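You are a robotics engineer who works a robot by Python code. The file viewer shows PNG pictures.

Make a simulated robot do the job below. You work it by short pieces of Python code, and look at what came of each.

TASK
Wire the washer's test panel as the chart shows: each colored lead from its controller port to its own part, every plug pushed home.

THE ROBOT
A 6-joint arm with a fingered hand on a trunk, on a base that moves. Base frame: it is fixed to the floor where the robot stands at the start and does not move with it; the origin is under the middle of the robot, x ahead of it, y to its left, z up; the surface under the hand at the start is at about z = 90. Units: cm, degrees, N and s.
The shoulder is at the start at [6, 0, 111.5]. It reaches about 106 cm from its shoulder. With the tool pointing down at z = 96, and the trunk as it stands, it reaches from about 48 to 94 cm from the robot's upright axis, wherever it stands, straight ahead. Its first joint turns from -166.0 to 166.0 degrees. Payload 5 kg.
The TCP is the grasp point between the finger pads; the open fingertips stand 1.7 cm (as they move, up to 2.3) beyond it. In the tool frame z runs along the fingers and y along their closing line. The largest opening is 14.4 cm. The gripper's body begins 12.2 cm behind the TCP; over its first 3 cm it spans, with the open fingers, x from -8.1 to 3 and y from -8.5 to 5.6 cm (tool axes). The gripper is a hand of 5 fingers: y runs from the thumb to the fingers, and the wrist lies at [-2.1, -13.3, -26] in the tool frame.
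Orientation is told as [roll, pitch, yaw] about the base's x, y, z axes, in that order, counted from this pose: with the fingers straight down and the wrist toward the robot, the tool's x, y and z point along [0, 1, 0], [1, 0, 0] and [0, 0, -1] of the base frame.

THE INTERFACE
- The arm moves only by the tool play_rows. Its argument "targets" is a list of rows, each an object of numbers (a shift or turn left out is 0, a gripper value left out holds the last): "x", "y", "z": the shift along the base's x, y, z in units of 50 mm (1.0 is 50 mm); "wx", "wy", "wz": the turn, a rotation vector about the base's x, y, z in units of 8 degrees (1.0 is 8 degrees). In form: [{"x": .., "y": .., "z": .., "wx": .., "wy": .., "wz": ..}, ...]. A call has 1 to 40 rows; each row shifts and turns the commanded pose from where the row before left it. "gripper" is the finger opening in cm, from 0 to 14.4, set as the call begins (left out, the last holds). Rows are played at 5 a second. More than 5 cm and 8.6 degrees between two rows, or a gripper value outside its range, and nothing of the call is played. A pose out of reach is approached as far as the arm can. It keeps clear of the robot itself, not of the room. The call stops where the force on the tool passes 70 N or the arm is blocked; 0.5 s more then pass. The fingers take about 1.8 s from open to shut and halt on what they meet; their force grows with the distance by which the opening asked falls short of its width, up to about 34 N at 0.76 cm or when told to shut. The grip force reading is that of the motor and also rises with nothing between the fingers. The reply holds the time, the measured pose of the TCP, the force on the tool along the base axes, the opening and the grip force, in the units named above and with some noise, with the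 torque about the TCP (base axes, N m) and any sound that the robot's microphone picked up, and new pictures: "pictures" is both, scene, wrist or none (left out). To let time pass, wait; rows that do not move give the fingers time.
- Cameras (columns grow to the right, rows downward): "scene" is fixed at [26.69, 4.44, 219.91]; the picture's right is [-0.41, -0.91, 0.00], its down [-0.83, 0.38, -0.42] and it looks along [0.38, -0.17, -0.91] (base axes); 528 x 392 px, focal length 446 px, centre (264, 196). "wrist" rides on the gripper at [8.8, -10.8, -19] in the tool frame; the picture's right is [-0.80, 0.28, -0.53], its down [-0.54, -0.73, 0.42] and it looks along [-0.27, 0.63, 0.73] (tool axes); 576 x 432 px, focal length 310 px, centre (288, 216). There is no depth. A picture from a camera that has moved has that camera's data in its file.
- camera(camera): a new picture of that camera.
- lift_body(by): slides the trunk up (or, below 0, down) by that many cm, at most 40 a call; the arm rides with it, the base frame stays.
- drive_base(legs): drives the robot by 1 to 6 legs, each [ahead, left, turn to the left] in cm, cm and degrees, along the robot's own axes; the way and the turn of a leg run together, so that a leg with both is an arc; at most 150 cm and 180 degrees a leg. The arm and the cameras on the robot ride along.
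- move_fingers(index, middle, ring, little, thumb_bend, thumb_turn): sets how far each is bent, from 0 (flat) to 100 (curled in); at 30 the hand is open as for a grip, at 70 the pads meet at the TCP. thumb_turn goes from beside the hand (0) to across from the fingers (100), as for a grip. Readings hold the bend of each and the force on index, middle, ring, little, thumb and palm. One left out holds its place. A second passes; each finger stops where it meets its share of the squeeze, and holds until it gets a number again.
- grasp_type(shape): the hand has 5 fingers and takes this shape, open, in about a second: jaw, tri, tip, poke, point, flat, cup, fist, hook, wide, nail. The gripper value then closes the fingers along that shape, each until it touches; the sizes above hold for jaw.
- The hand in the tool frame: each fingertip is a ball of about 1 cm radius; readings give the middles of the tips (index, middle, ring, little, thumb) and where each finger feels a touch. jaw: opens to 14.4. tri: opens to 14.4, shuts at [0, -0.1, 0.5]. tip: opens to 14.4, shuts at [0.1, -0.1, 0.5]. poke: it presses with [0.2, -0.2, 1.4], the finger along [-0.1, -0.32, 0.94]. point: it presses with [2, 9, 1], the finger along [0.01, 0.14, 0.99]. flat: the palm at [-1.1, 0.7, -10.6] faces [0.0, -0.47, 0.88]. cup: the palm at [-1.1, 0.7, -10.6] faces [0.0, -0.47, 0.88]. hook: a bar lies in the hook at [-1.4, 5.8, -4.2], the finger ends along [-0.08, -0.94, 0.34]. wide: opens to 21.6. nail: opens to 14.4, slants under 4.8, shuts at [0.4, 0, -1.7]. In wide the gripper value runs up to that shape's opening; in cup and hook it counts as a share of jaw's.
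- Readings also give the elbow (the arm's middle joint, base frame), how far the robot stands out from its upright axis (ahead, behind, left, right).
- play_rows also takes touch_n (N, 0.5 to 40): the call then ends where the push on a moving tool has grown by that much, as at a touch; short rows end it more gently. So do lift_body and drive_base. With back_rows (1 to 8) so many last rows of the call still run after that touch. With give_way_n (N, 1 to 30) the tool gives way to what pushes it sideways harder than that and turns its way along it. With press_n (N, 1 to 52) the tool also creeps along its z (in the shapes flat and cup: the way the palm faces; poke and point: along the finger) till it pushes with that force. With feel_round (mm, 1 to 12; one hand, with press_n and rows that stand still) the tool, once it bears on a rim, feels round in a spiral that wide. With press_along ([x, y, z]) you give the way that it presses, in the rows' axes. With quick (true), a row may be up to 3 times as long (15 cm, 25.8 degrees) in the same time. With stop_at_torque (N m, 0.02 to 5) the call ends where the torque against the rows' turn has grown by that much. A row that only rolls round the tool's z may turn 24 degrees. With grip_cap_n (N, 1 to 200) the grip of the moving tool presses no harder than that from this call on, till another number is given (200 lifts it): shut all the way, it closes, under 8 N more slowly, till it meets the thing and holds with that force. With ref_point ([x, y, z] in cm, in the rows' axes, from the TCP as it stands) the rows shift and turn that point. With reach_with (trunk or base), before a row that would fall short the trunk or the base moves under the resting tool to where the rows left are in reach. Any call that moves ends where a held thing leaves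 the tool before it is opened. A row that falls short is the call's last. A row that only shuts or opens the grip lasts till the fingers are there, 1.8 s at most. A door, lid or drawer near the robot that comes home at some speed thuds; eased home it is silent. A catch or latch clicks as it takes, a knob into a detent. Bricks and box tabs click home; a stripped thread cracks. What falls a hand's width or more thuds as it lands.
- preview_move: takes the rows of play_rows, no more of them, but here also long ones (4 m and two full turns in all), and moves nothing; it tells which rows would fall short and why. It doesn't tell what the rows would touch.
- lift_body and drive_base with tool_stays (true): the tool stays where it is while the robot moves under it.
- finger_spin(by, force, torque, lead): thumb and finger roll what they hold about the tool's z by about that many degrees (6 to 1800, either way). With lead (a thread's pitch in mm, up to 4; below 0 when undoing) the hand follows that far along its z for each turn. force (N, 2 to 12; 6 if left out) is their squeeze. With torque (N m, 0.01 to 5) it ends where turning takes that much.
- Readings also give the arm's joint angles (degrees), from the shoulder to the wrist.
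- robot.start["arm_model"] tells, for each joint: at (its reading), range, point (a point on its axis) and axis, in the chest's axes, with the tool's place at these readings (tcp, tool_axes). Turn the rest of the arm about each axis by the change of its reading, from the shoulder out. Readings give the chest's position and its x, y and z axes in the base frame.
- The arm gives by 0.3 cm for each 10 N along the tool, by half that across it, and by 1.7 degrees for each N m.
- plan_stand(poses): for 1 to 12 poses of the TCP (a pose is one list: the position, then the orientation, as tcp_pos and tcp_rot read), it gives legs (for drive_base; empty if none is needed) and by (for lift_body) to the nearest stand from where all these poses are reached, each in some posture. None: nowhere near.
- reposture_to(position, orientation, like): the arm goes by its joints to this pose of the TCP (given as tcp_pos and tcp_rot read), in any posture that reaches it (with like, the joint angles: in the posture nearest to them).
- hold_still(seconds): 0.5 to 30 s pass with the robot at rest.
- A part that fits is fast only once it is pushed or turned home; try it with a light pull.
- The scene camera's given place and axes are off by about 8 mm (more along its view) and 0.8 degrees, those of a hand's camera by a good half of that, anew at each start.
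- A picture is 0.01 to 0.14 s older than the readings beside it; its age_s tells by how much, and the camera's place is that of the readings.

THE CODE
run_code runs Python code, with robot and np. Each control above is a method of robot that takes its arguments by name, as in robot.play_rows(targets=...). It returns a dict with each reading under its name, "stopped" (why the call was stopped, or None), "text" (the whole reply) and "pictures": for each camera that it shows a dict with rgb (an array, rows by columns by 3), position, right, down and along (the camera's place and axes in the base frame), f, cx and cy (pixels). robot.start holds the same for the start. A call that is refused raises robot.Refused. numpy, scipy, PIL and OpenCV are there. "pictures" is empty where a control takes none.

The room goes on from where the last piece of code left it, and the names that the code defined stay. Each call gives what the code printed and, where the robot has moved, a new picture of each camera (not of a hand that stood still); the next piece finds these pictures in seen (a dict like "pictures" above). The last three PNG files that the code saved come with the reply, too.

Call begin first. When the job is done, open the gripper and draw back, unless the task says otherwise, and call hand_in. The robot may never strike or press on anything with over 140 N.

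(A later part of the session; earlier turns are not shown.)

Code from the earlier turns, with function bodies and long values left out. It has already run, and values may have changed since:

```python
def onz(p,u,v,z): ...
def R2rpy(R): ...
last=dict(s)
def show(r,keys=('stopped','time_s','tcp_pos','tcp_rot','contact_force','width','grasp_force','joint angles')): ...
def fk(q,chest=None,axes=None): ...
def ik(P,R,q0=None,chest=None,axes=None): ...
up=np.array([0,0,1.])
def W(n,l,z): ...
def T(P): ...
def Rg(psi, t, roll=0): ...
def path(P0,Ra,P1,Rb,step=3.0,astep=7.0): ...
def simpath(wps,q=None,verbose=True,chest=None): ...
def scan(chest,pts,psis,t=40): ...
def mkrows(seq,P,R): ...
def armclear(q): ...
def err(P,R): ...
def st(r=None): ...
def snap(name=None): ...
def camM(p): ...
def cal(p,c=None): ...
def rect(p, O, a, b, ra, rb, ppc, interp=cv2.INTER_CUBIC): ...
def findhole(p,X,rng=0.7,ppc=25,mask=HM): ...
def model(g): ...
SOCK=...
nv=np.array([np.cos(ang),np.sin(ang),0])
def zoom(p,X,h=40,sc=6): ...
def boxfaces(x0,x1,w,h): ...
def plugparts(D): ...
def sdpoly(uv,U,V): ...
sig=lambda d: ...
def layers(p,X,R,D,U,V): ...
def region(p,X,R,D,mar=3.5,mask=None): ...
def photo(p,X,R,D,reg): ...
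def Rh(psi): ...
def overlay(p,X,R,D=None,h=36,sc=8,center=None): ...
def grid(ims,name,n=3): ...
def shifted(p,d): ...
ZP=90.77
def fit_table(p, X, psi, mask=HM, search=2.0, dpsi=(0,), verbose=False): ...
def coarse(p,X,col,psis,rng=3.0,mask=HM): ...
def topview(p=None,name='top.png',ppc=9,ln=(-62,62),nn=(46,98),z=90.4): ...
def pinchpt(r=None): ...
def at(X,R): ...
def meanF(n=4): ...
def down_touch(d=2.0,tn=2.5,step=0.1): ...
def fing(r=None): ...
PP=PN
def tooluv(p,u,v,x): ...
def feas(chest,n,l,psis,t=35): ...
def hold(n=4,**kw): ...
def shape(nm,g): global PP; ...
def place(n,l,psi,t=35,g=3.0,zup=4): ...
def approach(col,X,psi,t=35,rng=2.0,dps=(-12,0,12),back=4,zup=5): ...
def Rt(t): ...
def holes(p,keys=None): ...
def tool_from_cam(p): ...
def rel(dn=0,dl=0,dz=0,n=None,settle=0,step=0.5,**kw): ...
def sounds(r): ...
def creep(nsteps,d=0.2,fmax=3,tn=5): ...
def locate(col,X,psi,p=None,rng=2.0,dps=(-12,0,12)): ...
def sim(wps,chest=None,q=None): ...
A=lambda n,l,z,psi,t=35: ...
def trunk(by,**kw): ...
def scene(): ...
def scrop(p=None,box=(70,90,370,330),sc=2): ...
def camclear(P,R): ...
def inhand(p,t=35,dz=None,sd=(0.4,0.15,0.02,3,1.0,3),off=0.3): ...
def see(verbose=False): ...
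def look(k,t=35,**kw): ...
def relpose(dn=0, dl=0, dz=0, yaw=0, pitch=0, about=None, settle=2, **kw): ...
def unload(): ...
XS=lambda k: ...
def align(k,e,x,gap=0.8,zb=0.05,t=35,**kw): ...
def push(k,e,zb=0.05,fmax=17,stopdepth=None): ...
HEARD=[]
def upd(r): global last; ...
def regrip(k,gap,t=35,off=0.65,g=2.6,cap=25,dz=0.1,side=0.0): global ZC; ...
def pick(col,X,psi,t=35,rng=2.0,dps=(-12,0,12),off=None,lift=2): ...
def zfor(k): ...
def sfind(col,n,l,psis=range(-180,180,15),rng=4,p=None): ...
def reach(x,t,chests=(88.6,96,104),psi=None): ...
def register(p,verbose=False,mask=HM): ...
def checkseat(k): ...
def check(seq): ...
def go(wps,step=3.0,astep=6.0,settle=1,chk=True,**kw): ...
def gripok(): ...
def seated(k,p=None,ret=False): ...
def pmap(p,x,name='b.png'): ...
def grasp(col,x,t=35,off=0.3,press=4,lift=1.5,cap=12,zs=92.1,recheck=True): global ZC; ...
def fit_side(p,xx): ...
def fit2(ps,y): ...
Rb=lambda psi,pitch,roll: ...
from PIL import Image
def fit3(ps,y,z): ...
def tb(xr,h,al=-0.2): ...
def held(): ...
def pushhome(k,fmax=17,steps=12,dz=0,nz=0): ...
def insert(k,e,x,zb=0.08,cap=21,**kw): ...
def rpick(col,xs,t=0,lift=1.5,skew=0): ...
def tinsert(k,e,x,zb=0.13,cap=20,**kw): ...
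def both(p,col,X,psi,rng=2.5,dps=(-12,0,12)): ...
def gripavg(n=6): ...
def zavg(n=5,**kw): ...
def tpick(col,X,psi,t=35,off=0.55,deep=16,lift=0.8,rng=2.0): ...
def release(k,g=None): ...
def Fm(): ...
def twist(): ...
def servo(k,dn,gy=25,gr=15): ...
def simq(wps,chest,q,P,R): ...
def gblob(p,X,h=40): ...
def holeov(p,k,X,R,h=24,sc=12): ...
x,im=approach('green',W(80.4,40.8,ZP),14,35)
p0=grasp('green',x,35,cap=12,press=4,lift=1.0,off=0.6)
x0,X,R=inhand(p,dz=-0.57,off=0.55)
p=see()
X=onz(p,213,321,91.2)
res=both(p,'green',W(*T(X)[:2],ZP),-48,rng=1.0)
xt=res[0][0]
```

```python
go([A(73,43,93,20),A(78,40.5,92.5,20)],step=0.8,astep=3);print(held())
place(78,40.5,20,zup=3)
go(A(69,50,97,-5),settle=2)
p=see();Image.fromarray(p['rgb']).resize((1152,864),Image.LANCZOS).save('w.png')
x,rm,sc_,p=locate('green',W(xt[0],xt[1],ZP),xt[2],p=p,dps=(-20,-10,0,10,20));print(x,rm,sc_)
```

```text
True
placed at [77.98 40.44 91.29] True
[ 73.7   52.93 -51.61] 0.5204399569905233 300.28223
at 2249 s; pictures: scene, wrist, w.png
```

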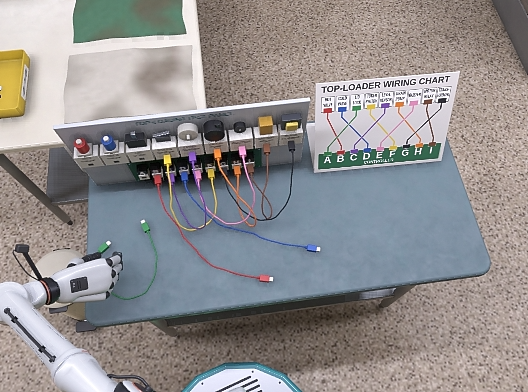

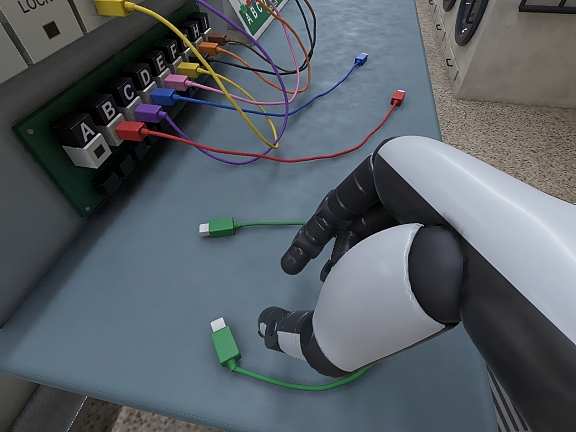

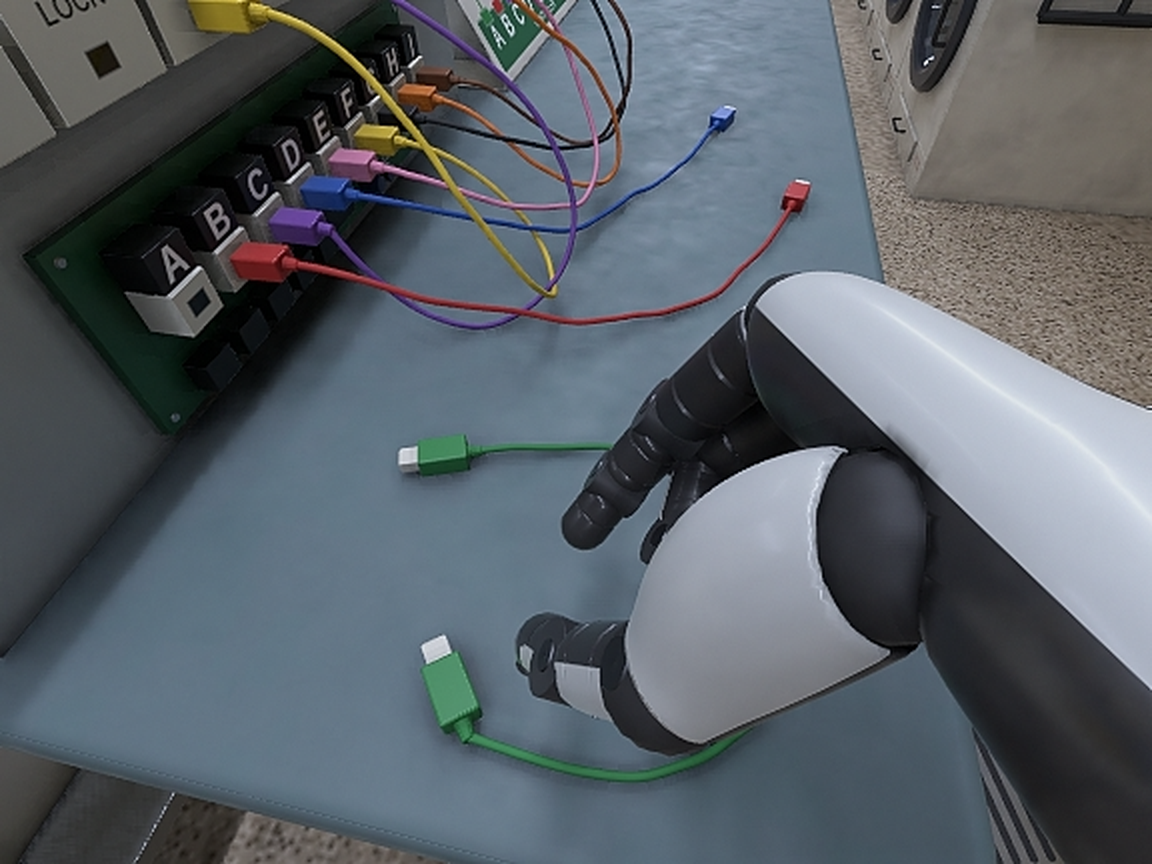

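```python
xt=x.copy()
sim([A(72,52,96,-30,10),A(xt[0],xt[1],93,-45,8),A(xt[0],xt[1],91.3,-45,8),A(76,50,92,15,8)])
```

```text
[72. 52. 96.] q [-21.  48.  42. -99. 164.  80.] err 0.83 m5 108 jump 12
[73.7  52.93 93.  ] q [-18.  53.  39. -90. 164.  93.] err 3.42 m5 164 jump 3
[73.7  52.93 91.3 ] q [-18.  55.  38. -90. 164.  93.] err 2.9 m5 164 jump 2
[76. 50. 92.] q [-20.  33.  73. -68. 101.  90.] err 2.41 m5 101 jump 11
at 2249 s; pictures: none, as the robot has not moved
```

```python
for t in (0,15):
    sim([A(69,48,99,50,25),A(71,50,97,110,t),A(xt[0],xt[1],91.3,128,t),A(76,50.5,92,160,t),A(77,49.5,92,185,t)]);print()
```

```text
[69. 48. 99.] q [-18.  -4. 115. -57.  51.  95.] err 0.0 m5 51 jump 5
[71. 50. 97.] q [ -9.   5. 103. -15.  41.  -3.] err 0.0 m5 37 jump 7
[73.7  52.93 91.3 ] q [ -6.  15.  99.  10.  37. -39.] err 0.0 m5 36 jump 7
[76.  50.5 92. ] q [  3.  26.  83.  20.  65. -92.] err 0.0 m5 39 jump 9
[77.  49.5 92. ] q [   5.   37.   65.   11.   91. -120.] err 0.0 m5 68 jump 4

[69. 48. 99.] q [-18.  -4. 115. -57.  51.  95.] err 0.0 m5 51 jump 5
[71. 50. 97.] q [ -0.   6. 104.  15.  41. -25.] err 0.0 m5 31 jump 10
[73.7  52.93 91.3 ] q [  1.  19.  95.  28.  48. -56.] err 0.0 m5 42 jump 7
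[76.  50.5 92. ] q [  6.  36.  69.  17.  85. -92.] err 0.0 m5 52 jump 5
[77.  49.5 92. ] q [   5.   54.   39.   -1.  118. -118.] err 0.0 m5 89 jump 6
at 2249 s; pictures: none, as the robot has not moved
```

```python
go([A(69,48,99,50,25),A(72,50,97.5,110,0)],gripper=3.0)
x,im=rpick('green',xt,t=0,lift=0.8)
go([A(75,51.5,92.1,150,0),A(76.5,49.5,92.1,188,0)],step=1.0,astep=3);print(held())
place(76.5,49.5,188,t=0)
go([A(73,49,98,120,5),A(71,48.5,97,50,25),A(72,48.8,95.8,12,35)],settle=2)
xt,rm,sc_,p=locate('green',W(76.5,49.5,ZP),5,dps=(-20,-10,0,10,20));print(xt,rm,sc_)
Image.fromarray(overlay(p,W(xt[0],xt[1],ZP),Rh(xt[2]),h=40,sc=5)).save('a.png')
```

```text
green at [ 73.51  52.97 -51.63] 0.55 367
touch z 91.14 closed z 91.14 w 1.31
w 1.32 gf 11.9 ff [10.6, 0.1, 0.1, 0.1, 10.8, 0.0] tips [0.06, 1.36, 0.69] [0.01, -2.06, 0.39] touch [[0.13, 0.69, 0.72], None, None, None, [-0.04, -1.17, 0.4]] None
True
placed at [76.47 49.44 91.3 ] True
[76.59 49.41 -7.19] 0.5156918508363535 393.3382
at 2286 s; pictures: scene, wrist, a.png
```

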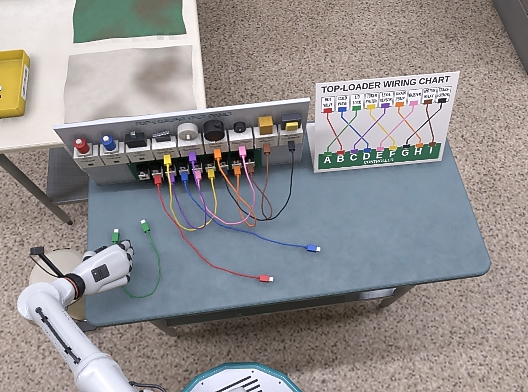

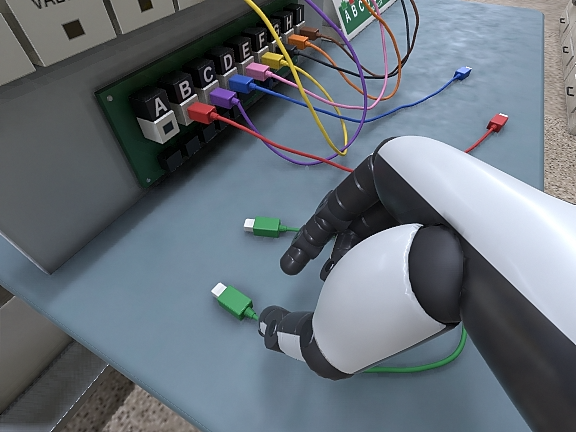

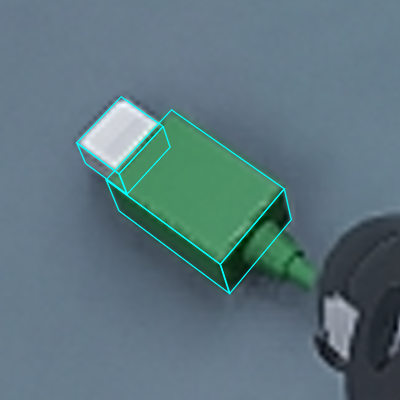

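```python
x,im=pick('green',W(78.5,40.6,ZP),24,lift=1.0,off=0.6)
go([A(77,43,93.6,12),A(74,46,94,2)],step=0.8,astep=3,settle=2);print(held(),gripok())
p=see();x0,X,R=inhand(p,dz=-0.55,off=0.55);print('inhand',x0)
xt,rm,sc_,_=locate('green',W(xt[0],xt[1],ZP),xt[2],p=p,rng=1.2,dps=(-20,-10,0,10));print(xt,rm,sc_)
grid([overlay(p,X,R,h=40,sc=5),overlay(p,W(xt[0],xt[1],ZP),Rh(xt[2]),h=40,sc=5)],'a.png')
sim([A(xt[0]-.5,xt[1],93,xt[2])])
```

```text
green at [78.64 40.38 20.13] rms 0.46 score 476
recheck [-0.05  0.14] 0.4 0.61 387
touch z 91.39 closed z 91.25 w 1.56
w 1.55 gf 11.2 ff [10.5, 0.1, 0.1, 0.0, 10.5, 0.0] tips [0.11, 1.44, 0.51] [-0.02, -1.98, 0.31] touch [[0.05, 0.65, 0.53], None, None, None, [0.07, -1.13, 0.35]] None
on table [ 0.56  0.16 -0.48 -1.26 -0.46  0.17]
True (True, array([0.17, 0.11]))
inhand [ 0.53  0.1  -0.55 -1.92 -0.46  3.31]
[ 76.52  49.51 -13.34] 0.5329827383546577 276.88123
[76.02 49.51 93.  ] q [-27.  34.  77. -81. 109. 132.] err 0.0 m5 93 jump 6
at 2303 s; pictures: scene, wrist, a.png
```

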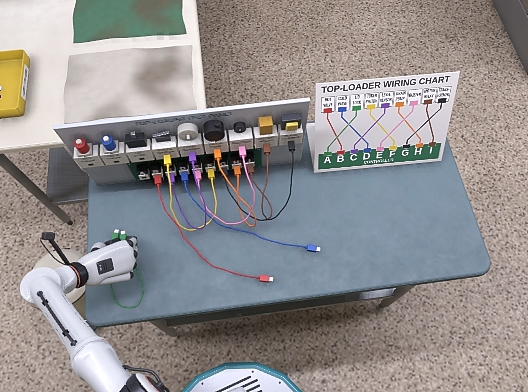

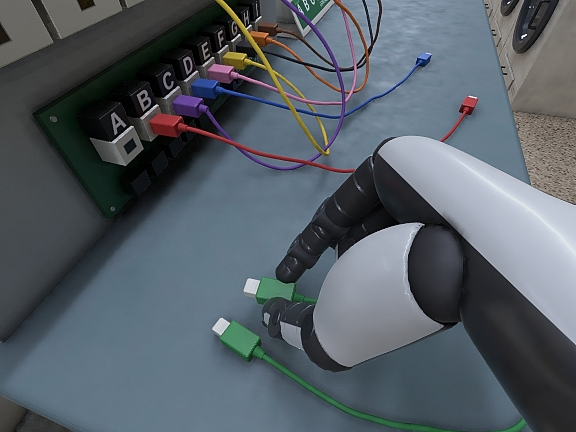

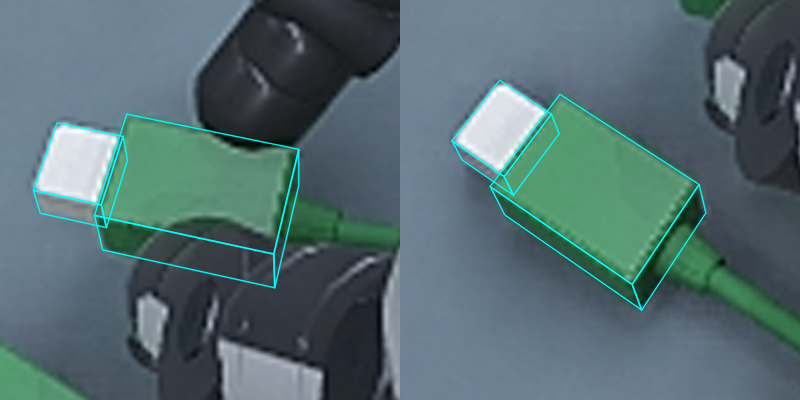

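```python
ps=xt[2]-2;Hh=Rh(xt[2]);Xg=W(xt[0],xt[1],0)-Hh[:,0]*0.5-Hh[:,1]*0.1
Xg=Xg+(pinchpt()-(p['P']+p['R']@PP))*[1,1,0]*0.5
go([at(Xg+up*93.9,Rg(ps,35)),at(Xg+up*93.1,Rg(ps,35))],step=0.6,astep=3,settle=3)
p=see();ims=[overlay(p,W(xt[0],xt[1],ZP),Rh(xt[2]),h=40,sc=5)]
down_touch(0.8,1.5,0.07);z=zavg();print('z',z,Fm(),held());fing()
p=see();ims.append(overlay(p,W(xt[0],xt[1],ZP),Rh(xt[2]),h=40,sc=5));print(inhand(p,dz=-0.55,off=0.55)[0]);grid(ims,'a.png')
```

```text
z 92.64301786549797 [-0.2   0.18  0.14] True
w 1.38 gf 12.1 ff [11.1, 0.0, 0.0, 0.0, 11.1, 0.1] tips [0.15, 1.48, 0.51] [0.05, -1.89, 0.34] touch [[0.09, 0.81, 0.62], None, None, None, [0.1, -0.99, 0.5]] None
[ 0.58  0.06 -0.54  0.82 -0.64  1.77]
at 2311 s; pictures: scene, wrist, a.png
```

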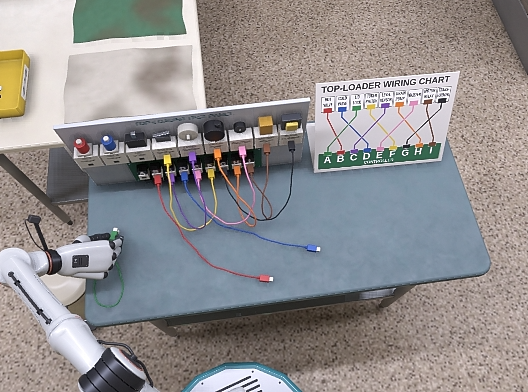

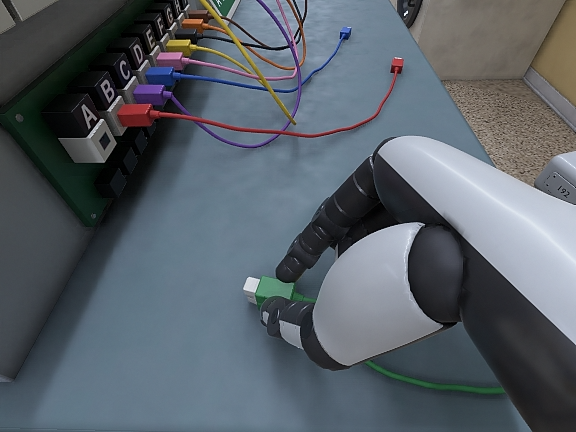

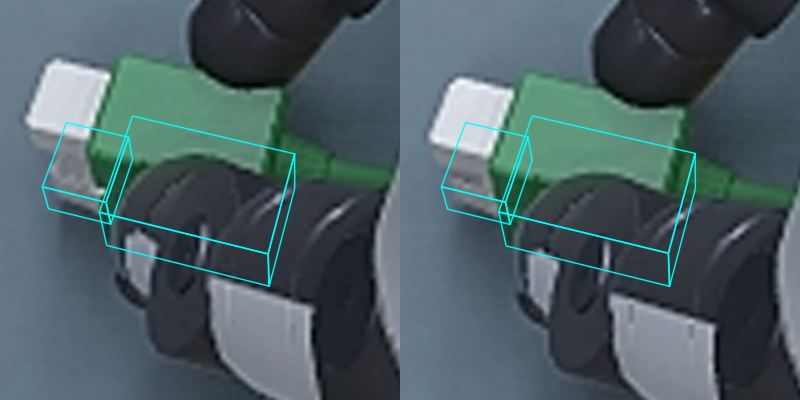

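```python
rel(0,0,-0.1,settle=2);print(Fm())
hold(4,gripper=1.95);p=see();ims=[zoom(p,pinchpt(),40,5)]
r=rel(0,0,-0.36,step=.12,settle=2,touch_n=3);print(r['stopped'],Fm())
hold(8,gripper=0,grip_cap_n=14);z=zavg(6);print('closed z',z,Fm());fing()
p0=see();ims.append(zoom(p0,pinchpt(),40,5))
ZC=z-1.25
rel(0,0,1.2,step=.3,settle=3);fing();print(gripok())
p=see();x0,X,R=inhand(p,dz=ZP-ZC,off=0.55);print(x0,'free',inhand(p,dz=ZP-ZC,off=0.55,sd=(0.4,0.3,0.5,3,1,3))[0]);ims.append(overlay(p,X,R,h=40,sc=5));grid(ims,'a.png')
D=gripavg(5)
```

```text
[-0.21  0.2   2.03]
None [-0.37 -0.15 -0.19]
closed z 92.16635119883131 [ 0.05 -0.67  0.08]
w 1.34 gf 14.4 ff [12.1, 0.0, 0.1, 0.0, 12.0, 0.0] tips [0.23, 1.35, 0.64] [-0.01, -1.99, 0.5] touch [[0.05, 0.66, 0.56], None, None, None, [0.22, -1.1, 0.46]] None
w 1.34 gf 13.8 ff [12.0, 0.0, 0.0, 0.0, 11.9, 0.0] tips [0.23, 1.35, 0.64] [-0.01, -1.99, 0.5] touch [[0.05, 0.66, 0.42], None, None, None, [0.17, -1.12, 0.5]] None
(True, array([-0.22,  0.  ]))
[ 0.56  0.2  -0.15  0.55 -0.74 12.12] free [ 0.35  0.53  0.56  2.49  0.12 12.07]
touch idx [ 0.3  -0.73 -0.42] thumb [ 0.46  1.12 -0.29] tips [ 0.48 -1.42 -0.41] [ 0.27  1.97 -0.33]
at 2323 s; pictures: scene, wrist, a.png
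```

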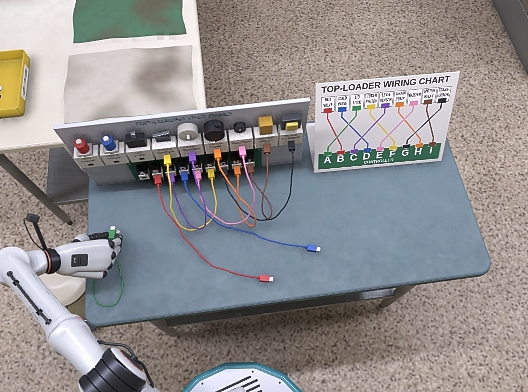

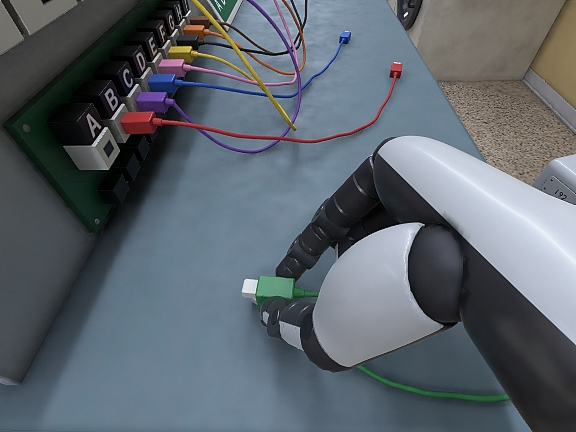

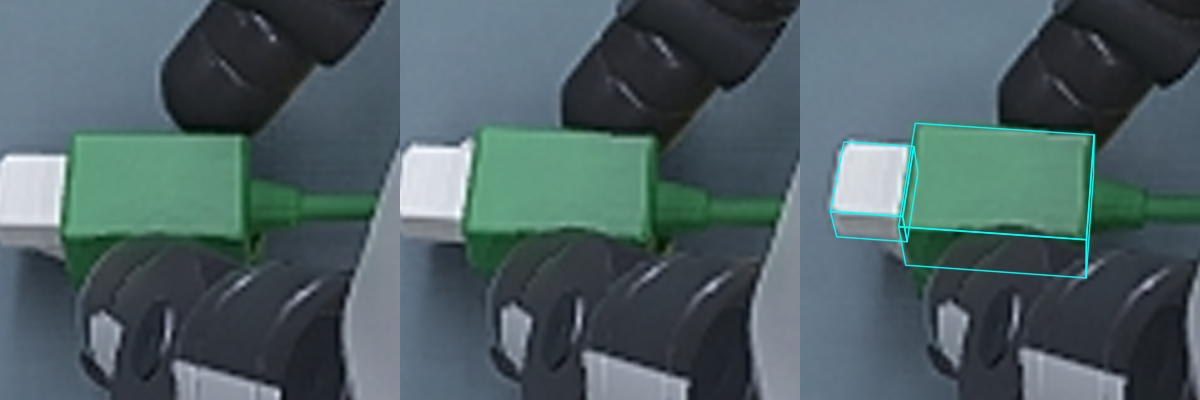

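```python
rel(0,0,-0.7,step=.3,settle=1);down_touch(0.7,1.5,0.07);z=zavg();print('z',z,Fm())
if z<92.35:
    rel(0,0,92.15-z,settle=1)
    hold(4,gripper=2.0);relpose(0,0.1,0,yaw=17,about=pinchpt());p=see();ims=[zoom(p,pinchpt(),40,5)];print('loose',inhand(p,dz=-0.15,off=0.55,sd=(0.4,0.3,0.02,3,1,10))[0])
    hold(8,gripper=0,grip_cap_n=14);z=zavg(6);print('closed z',z,Fm());fing()
    ZC=z-1.25
    rel(0,0,1.2,step=.3,settle=3);fing();print(gripok())
    p=see();x0,X,R=inhand(p,dz=ZP-ZC,off=0.55,sd=(0.4,0.3,0.02,3,2,10));print(x0);ims.append(overlay(p,X,R,h=40,sc=5));grid(ims,'a.png')
    D=gripavg(5)
```

```text
z 92.12501786549797 [-0.17 -0.1  -0.01]
loose [ 0.4   0.06 -0.15 -0.84 -0.84  8.66]
closed z 92.16274714507267 [-0.13  0.21  0.13]
w 1.38 gf 14.1 ff [13.0, 0.0, 0.0, 0.0, 13.0, 0.0] tips [0.12, 1.46, 0.48] [0.04, -1.89, 0.47] touch [[0.1, 0.73, 0.47], None, None, None, [0.11, -1.04, 0.48]] None
w 1.38 gf 14.2 ff [12.9, 0.0, 0.0, 0.1, 12.8, 0.0] tips [0.12, 1.46, 0.48] [0.04, -1.89, 0.47] touch [[0.09, 0.81, 0.52], None, None, None, [0.11, -0.99, 0.45]] None
(True, array([ 0.04, -0.02]))
[ 0.4   0.04 -0.14  0.21 -1.17  7.14]
touch idx [ 0.37 -0.81 -0.35] thumb [ 0.36  1.01 -0.36] tips [ 0.37 -1.46 -0.32] [ 0.3   1.89 -0.36]
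at 2341 s; pictures: scene, wrist, a.png
```

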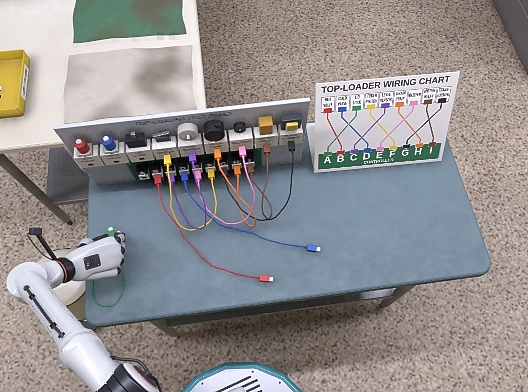

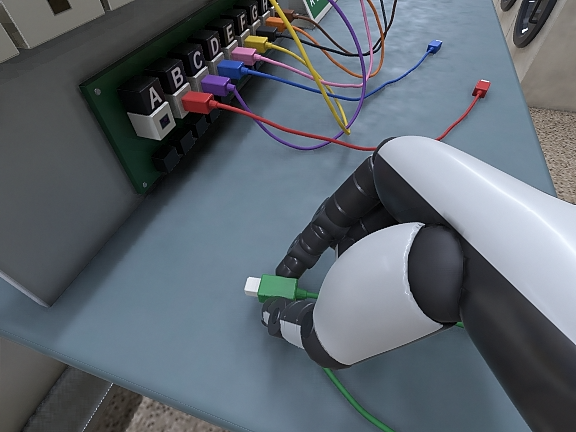

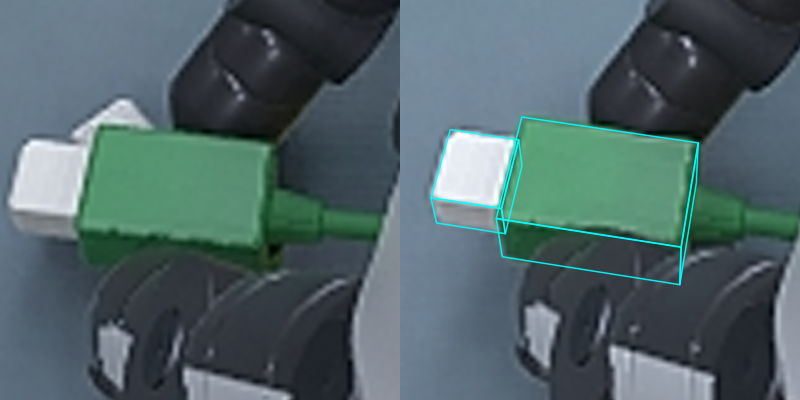

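```python
KW=dict(dz=-0.14,off=0.4,sd=(0.4,0.3,0.02,3,2,10))
zA=SOCK['A'][2]+0.14+0.03
go([A(78,46,94.5,0),A(81,40.5,97.5,-4),A(83,38.7,zA,-5)],step=1.0,astep=4);print(held(),gripok())
go(A(85,38.6,zA,-5),step=0.8,settle=3,touch_n=5)
p,x,e,im=look('A',**KW);ims=[im[25:425,25:425]]
p,x,e,im=align('A',e,x,zb=0.03,**KW);ims.append(im[25:425,25:425])
x_,X,R=inhand(p,**KW);ims.append(holeov(p,'A',X,R,h=20,sc=10))
grid(ims,'a.png');fing()
```

```text
True (True, array([-0.05,  0.01]))
reg 3 [-0.02  0.06  0.09]
inhand [ 0.41  0.02 -0.14  0.41 -1.54  7.39] | nose-sock [-3.58  0.29  0.11] | axis [2.54 1.5 ] | cam-read [-0.11 -0.01 -0.06] | ff 12.9 12.9
reg 3 [0.06 0.07 0.08]
inhand [ 0.41  0.03 -0.14  0.41 -1.75  7.09] | nose-sock [-0.8  -0.05 -0.02] | axis [0.45 1.83] | cam-read [0.05 0.05 0.01] | ff 12.8 12.9
w 1.38 gf 13.9 ff [12.8, 0.1, 0.0, 0.0, 12.9, 0.0] tips [0.12, 1.46, 0.48] [0.1, -1.85, 0.37] touch [[0.12, 0.75, 0.5], None, None, None, [0.05, -1.0, 0.51]] None
at 2349 s; pictures: scene, wrist, a.png
```

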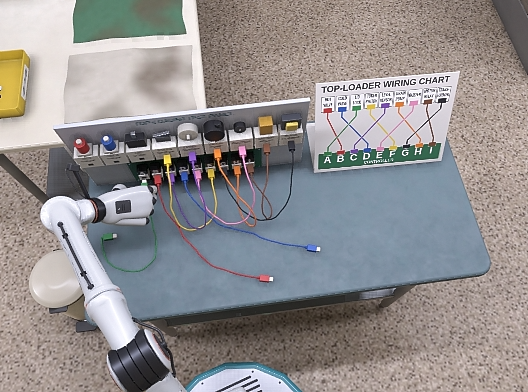

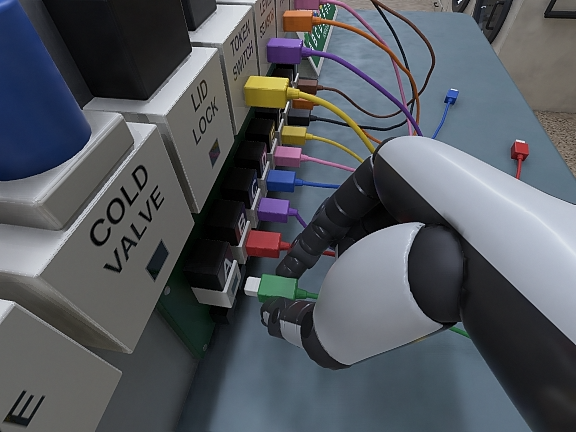

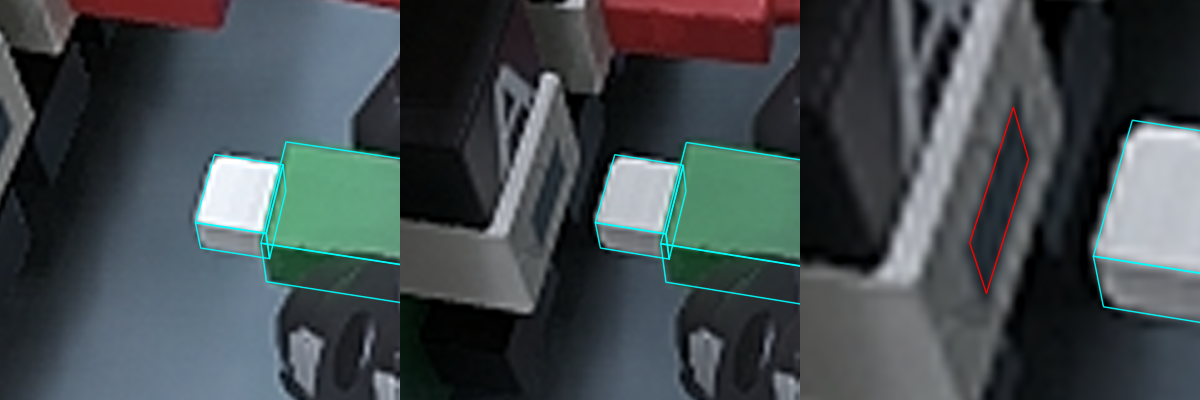

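```python
n0=len(HEARD)
out=push('A',e,zb=0.03,stopdepth=0.65);print('M',twist())
p,x,e,im=look('A',**KW);ims=[im[25:425,25:425]]
if out=='partial' and e[0]>0.35:
    hold(3,grip_cap_n=22,gripper=0)
    for i in range(8):
        servo('A',0.2,gy=10,gr=8);sn=any('snap' in z for _,z in HEARD[n0:])
        if (sn and -Fm()[0]>14) or -Fm()[0]>20 or not held(): break
    fing();print('snap',sn);ims.append(zoom(see(),SOCK['A']-nv*1.5,40,5))
grid(ims,'a.png')
```

```text
-0.1:0.3/0.0/0.0 | 0.1:-0.3/-0.1/-0.1 | 0.3:0.4/0.1/-0.5 | 0.5:2.8/0.6/0.1 | 0.7:4.1/0.6/0.0
-> partial snap False [89.29 38.55 98.52]
w 1.39 gf 13.9 ff [12.7, 0.0, 0.0, 0.0, 13.4, 0.0] tips [0.04, 1.49, 0.51] [-0.08, -1.86, 0.42] touch [[0.07, 0.81, 0.52], None, None, None, [0.06, -0.98, 0.52]] None
M [ 0.03  0.02 -0.02]
reg 2 [-0.05 -0.05  0.03]
inhand [ 0.38  0.04 -0.13  0.23 -2.86  9.46] | nose-sock [0.58 0.   0.1 ] | axis [2.27 2.78] | cam-read [-0.06 -0.03  0.08] | ff 12.1 12.6
yaw -0.2 roll -0.1 F [-5.75  0.31 -0.1 ] M [0.   0.03 0.01] [-2.34 -0.    0.1 ] [] None
yaw 0.1 roll 0.0 F [-9.21 -0.16  0.48] M [ 0.03  0.05 -0.01] [-2.18  0.06  0.03] [] None
yaw -0.1 roll 0.3 F [-9.27 -0.86  0.38] M [-0.06  0.02 -0.02] [-1.85  0.05  0.08] [] None
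   [heard: snap at 2359.6]
yaw -0.2 roll -0.5 F [-9.95 -0.02 -0.33] M [-0.    0.01  0.  ] [-1.9  -0.03  0.1 ] ['heard: snap'] None
yaw 0.0 roll -0.0 F [-12.96   1.02  -0.71] M [-0.01  0.02  0.06] [-1.61  0.09  0.05] [] None
yaw 0.6 roll -0.1 F [-14.02   0.82   0.98] M [-0.02  0.02  0.03] [-1.61  0.02  0.09] [] None
w 1.26 gf 22.0 ff [20.8, 0.0, 0.1, 0.1, 21.6, 0.0] tips [0.05, 1.48, 0.6] [-0.06, -1.74, 0.32] touch [[0.16, 0.92, 0.52], None, None, None, [0.02, -0.97, 0.38]] None
snap True
at 2363 s; pictures: scene, wrist, a.png
```

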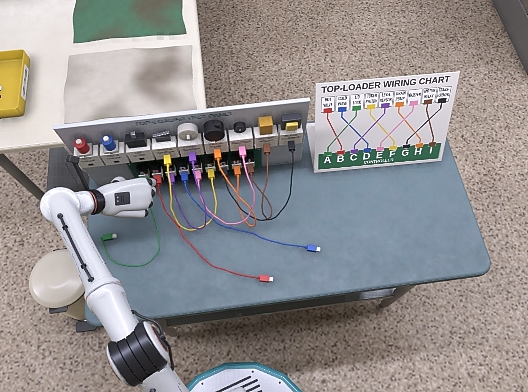

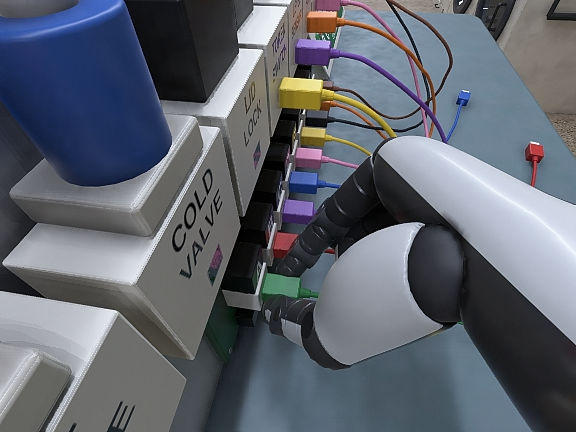

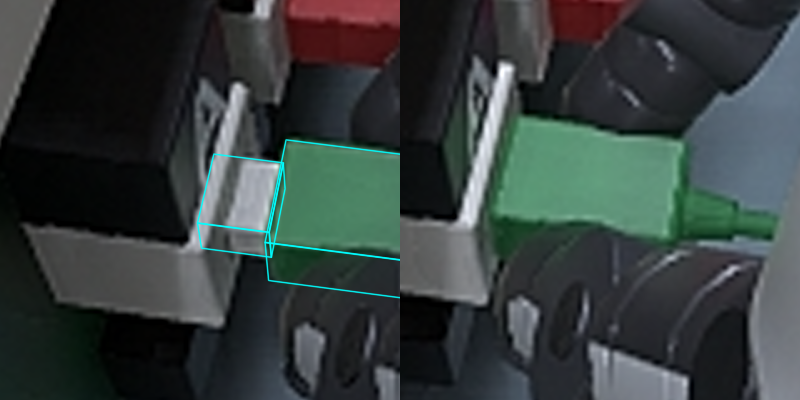

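```python
YOFF=-0.05;release('A');im=checkseat('A');YOFF=0
go([A(78,46,101,40,25),A(74,49,97.5,100,0)],gripper=3.0,settle=2)
p=see();Image.fromarray(im).save('a.png');Image.fromarray(p['rgb']).resize((1152,864),Image.LANCZOS).save('w.png')
xg=sfind('green',75.5,50.5,psis=range(-100,-20,10),rng=3)
```

```text
unloaded [-0.63  2.59 -0.44] [89.89 38.67 98.43]
w 2.04 gf 0.0 ff [3.1, 0.1, 0.0, 0.1, 0.0, 0.1] tips [0.09, 1.97, 0.56] [0.13, -2.11, 0.38] touch [[0.03, 3.35, -0.1], None, None, None, None] None
socket A gap -0.0
green scene [ 78.19  50.23 -27.65] rms 1.42 score 226
at 2377 s; pictures: scene, wrist, a.png, w.png
```

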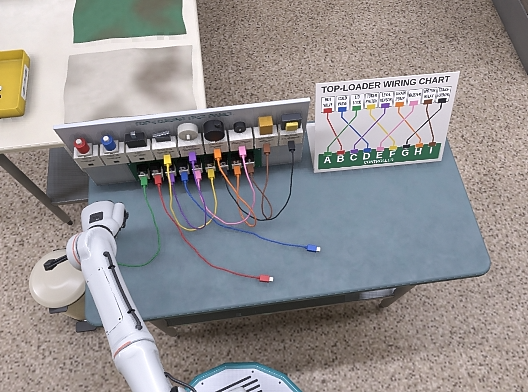

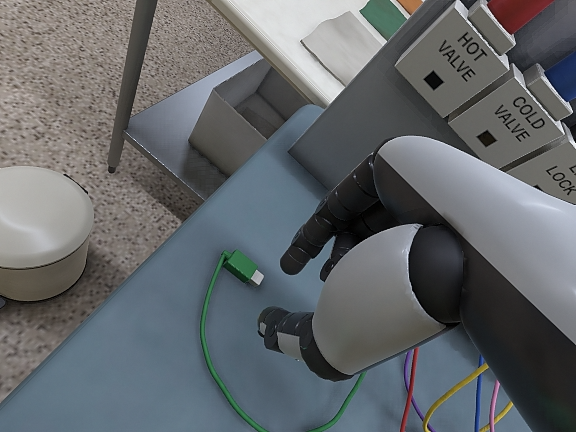

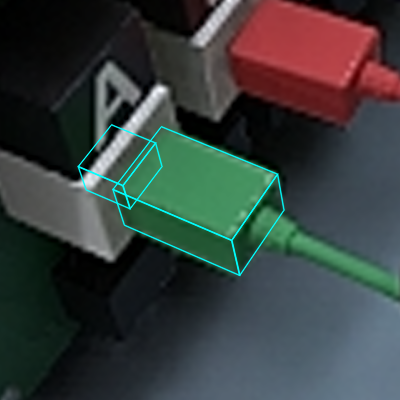

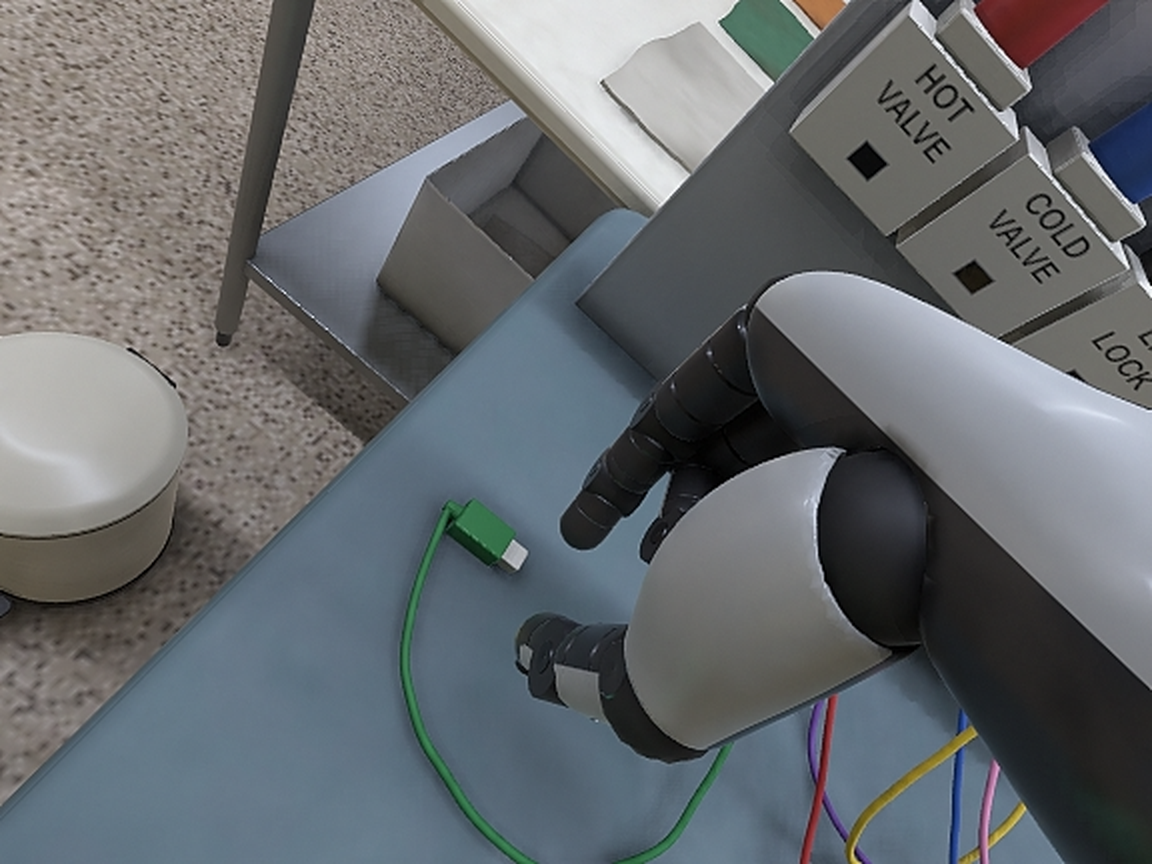

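```python
X=onz(p,240,266,91.2);print(T(X))
res=both(p,'green',W(*T(X)[:2],ZP),-82,rng=1.2);xt=res[0][0]
if res[0][1]<res[90][1]:
    x,im=rpick('green',xt,t=0,lift=0.8)
    go([A(77,50.5,92.1,140,0),A(78.5,48.5,92.1,190,0)],step=1.0,astep=3);print(held())
    place(78.5,48.5,190,t=0)
    go([A(74,49,99,120,5),A(72,49,99,50,25)])
    shape('nail',2.9)
    x,im=approach('green',W(78.5,48.5,ZP),0,35,dps=(-20,-10,0,10));Image.fromarray(im).save('b.png')
```

```text
[76.68 51.8  91.2 ]
roll 0 [ 76.93  51.68 -88.53] 0.53
roll 90 [ 76.61  51.76 -81.37] 0.84
green at [ 76.94  51.67 -88.7 ] 0.48 352
touch z 91.19 closed z 91.19 w 1.21
w 1.18 gf 12.0 ff [11.2, 0.1, 0.0, 0.1, 11.2, 0.0] tips [0.08, 1.51, 0.65] [0.07, -1.94, 0.43] touch [[0.11, 0.67, 0.61], None, None, None, [0.07, -1.16, 0.47]] None
Traceback (most recent call last):
  File "code195", line 5, in <module>
    go([A(77,50.5,92.1,140,0),A(78.5,48.5,92.1,190,0)],step=1.0,astep=3);print(held())
    ~~^^^^^^^^^^^^^^^^^^^^^^^^^^^^^^^^^^^^^^^^^^^^^^^^^^^^^^^^^^^^^^^^^^
  File "code81", line 16, in go
    if c['err']>0.3 or c['clear']<8 or c['jump']>35 or c['cam']<3.2 or c['q2']<min(-26,last['joint angles'][1]-0.5): raise RuntimeError(f'path check failed {c}')
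                                                                                                                     ^^^^^^^^^^^^^^^^^^^^^^^^^^^^^^^^^^^^^^^^^^^^
RuntimeError: path check failed {'err': 0.0, 'clear': 7.1, 'jump': 7, 'm5': 35, 'q2': 17, 'cam': 19.8, 'q': array([   6.,   42.,   57.,    7.,   99., -126.])}
at 2389 s; pictures: scene, wrist, a.png
```

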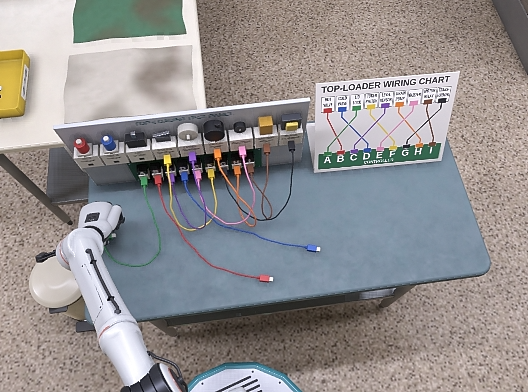

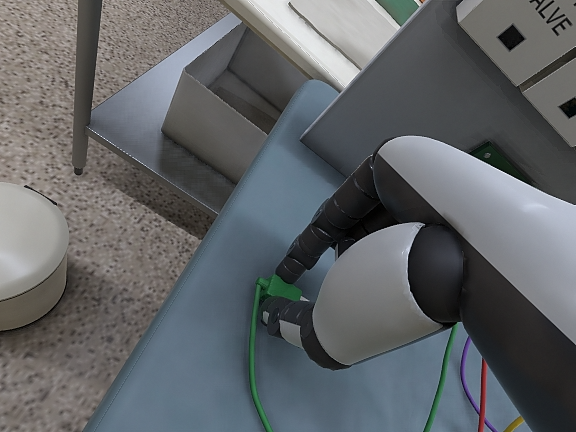

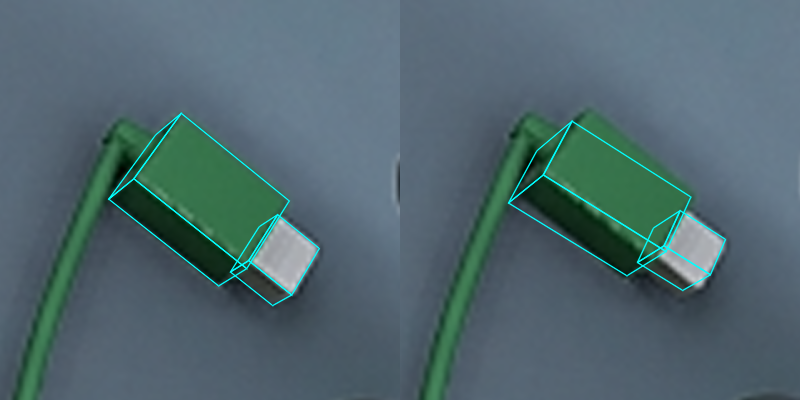

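```python
go([A(76,51,92.1,140,0),A(76.5,49.5,92.1,188,0)],step=1.0,astep=3);print(held())
place(76.5,49.5,188,t=0)
go([A(73,49,99,120,5),A(72,49,99,50,25)])
shape('nail',2.9)
x,im=approach('green',W(76.5,49.5,ZP),0,35,dps=(-30,-20,-10,0,10));Image.fromarray(im).save('a.png')
```

```text
True
placed at [76.5  49.58 91.32] True
green at [76.66 49.39  8.08] rms 0.5 score 301
at 2418 s; pictures: scene, wrist, a.png
```

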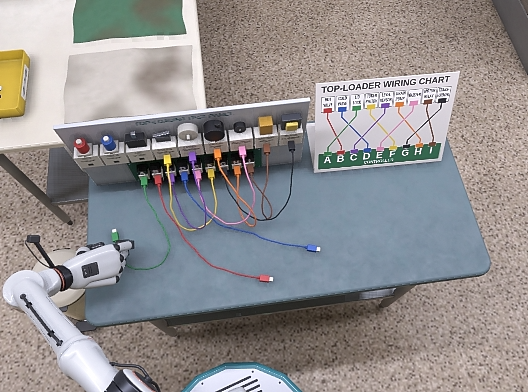

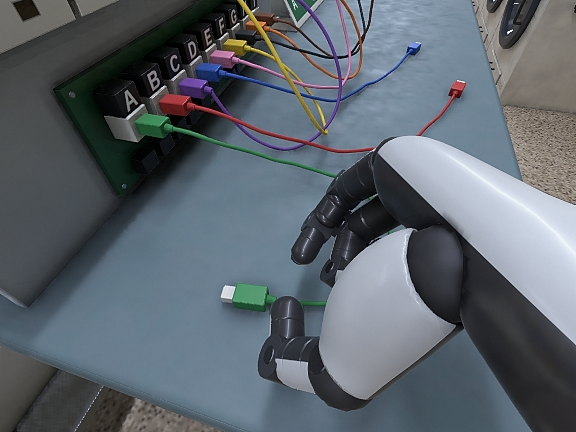

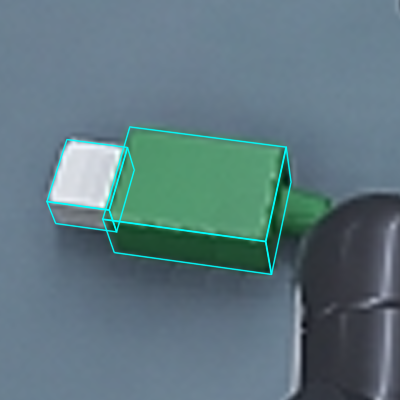

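```python
p0=grasp('green',x,35,cap=22,press=5,lift=2,off=0.55)
ok=gripok();print(ok);x0,X,R=inhand(p0,35,dz=ZP-ZC);print('on table',x0)
if ok[0] and ZC<91.25:
    ZC=91.11
    go([A(77,47,100,5),A(78,41,108,0),A(80,37,zfor(3),0)],step=1.2,astep=4);print(held(),gripok())
    go(A(84.5,36.6,zfor(3),0),step=1.0,settle=2)
    p,x,e,im=look(3,off=0.65);fing();Image.fromarray(im).save('a.png')
```

```text
recheck [0.1  0.14] 0.0 0.59 343
touch z 91.19 closed z 91.12 w 1.19
w 1.13 gf 10.0 ff [10.0, 0.1, 0.0, 0.1, 10.1, 0.0] tips [0.32, 1.49, -1.5] [0.3, -1.98, -1.74] touch [[0.42, 0.76, -1.63], None, None, None, [0.26, -1.06, -1.7]] None
(True, array([-0.13,  0.04]))
on table [ 0.66  0.15 -0.35  0.12 -0.89  2.1 ]
True (True, array([0.02, 0.05]))
reg 2 [0.02 0.07 0.05]
inhand [ 0.63  0.16 -0.41  0.01 -1.07  4.78] | nose-sock [-3.78  0.44  0.04] | axis [4.83 1.3 ] | cam-read [-0.05  0.03 -0.08] | ff 10.3 10.5
w 1.12 gf 10.1 ff [10.3, 0.0, 0.0, 0.1, 10.5, 0.0] tips [0.32, 1.49, -1.5] [0.28, -1.88, -1.8] touch [[0.27, 0.81, -1.55], None, None, None, [0.3, -1.01, -1.83]] None
at 2436 s; pictures: scene, wrist, a.png
```

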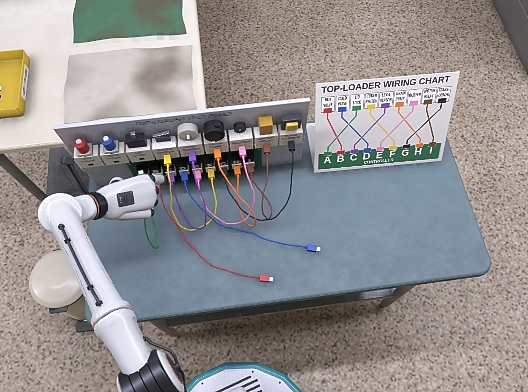

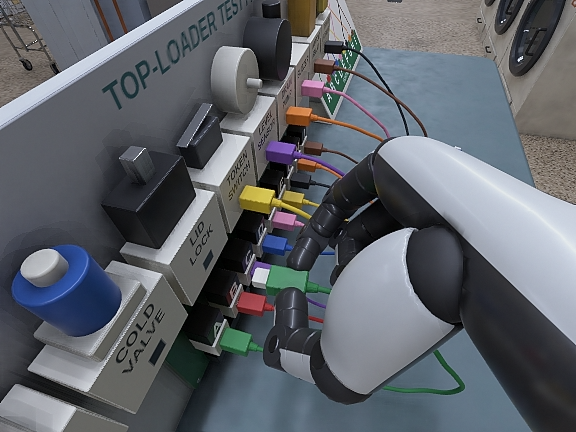

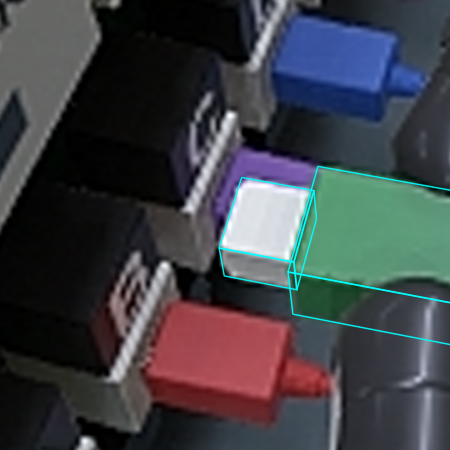

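```python
out=insert(3,e,x,zb=0.04,cap=22,off=0.63);print(out)
```

```text
reg 2 [-0.06  0.09  0.06]
inhand [ 0.63  0.16 -0.41 -0.21 -1.5   5.09] | nose-sock [-0.77  0.    0.05] | axis [1.64 1.83] | cam-read [0.03 0.06 0.03] | ff 10.3 10.4
-0.1:0.0/0.1/-0.1 | 0.1:-0.4/-0.2/-0.4 | 0.3:1.5/-0.0/-0.2 | 0.5:2.5/0.1/0.3 | 0.7:3.1/0.5/1.0
-> partial snap False [ 88.9   36.42 109.88]
w 1.03 gf 22.0 ff [20.7, 0.0, 0.1, 0.0, 21.0, 0.0] tips [0.32, 1.45, -1.45] [0.28, -1.88, -1.8] touch [[0.12, 0.76, -1.24], None, None, None, [-0.03, -0.98, -1.42]] None
   [heard: snap at 2447.2]
0.2:6.2/0.2/-0.3 z0.38 | 0.4:9.0/-1.0/0.7 z0.45 | 0.6:10.5/-1.6/0.8 z0.43 | 0.8:9.0/-0.9/0.8 z0.54 | 1.0:12.8/0.5/1.0 z0.49 | 1.2:16.3/0.2/0.9 z0.48
-> home snap True [-1.83 -0.15  0.48]
w 1.02 gf 21.7 ff [21.6, 0.0, 0.0, 0.1, 22.6, 0.0] tips [0.32, 1.45, -1.45] [0.13, -1.82, -1.8] touch [[0.11, 0.84, -1.14], None, None, None, [-0.11, -1.04, -1.34]] None
unloaded [0.05 3.42 2.35] [ 89.57  36.39 109.87]
socket 3 gap 0.08
home
at 2459 s; pictures: scene, wrist, a.png
```

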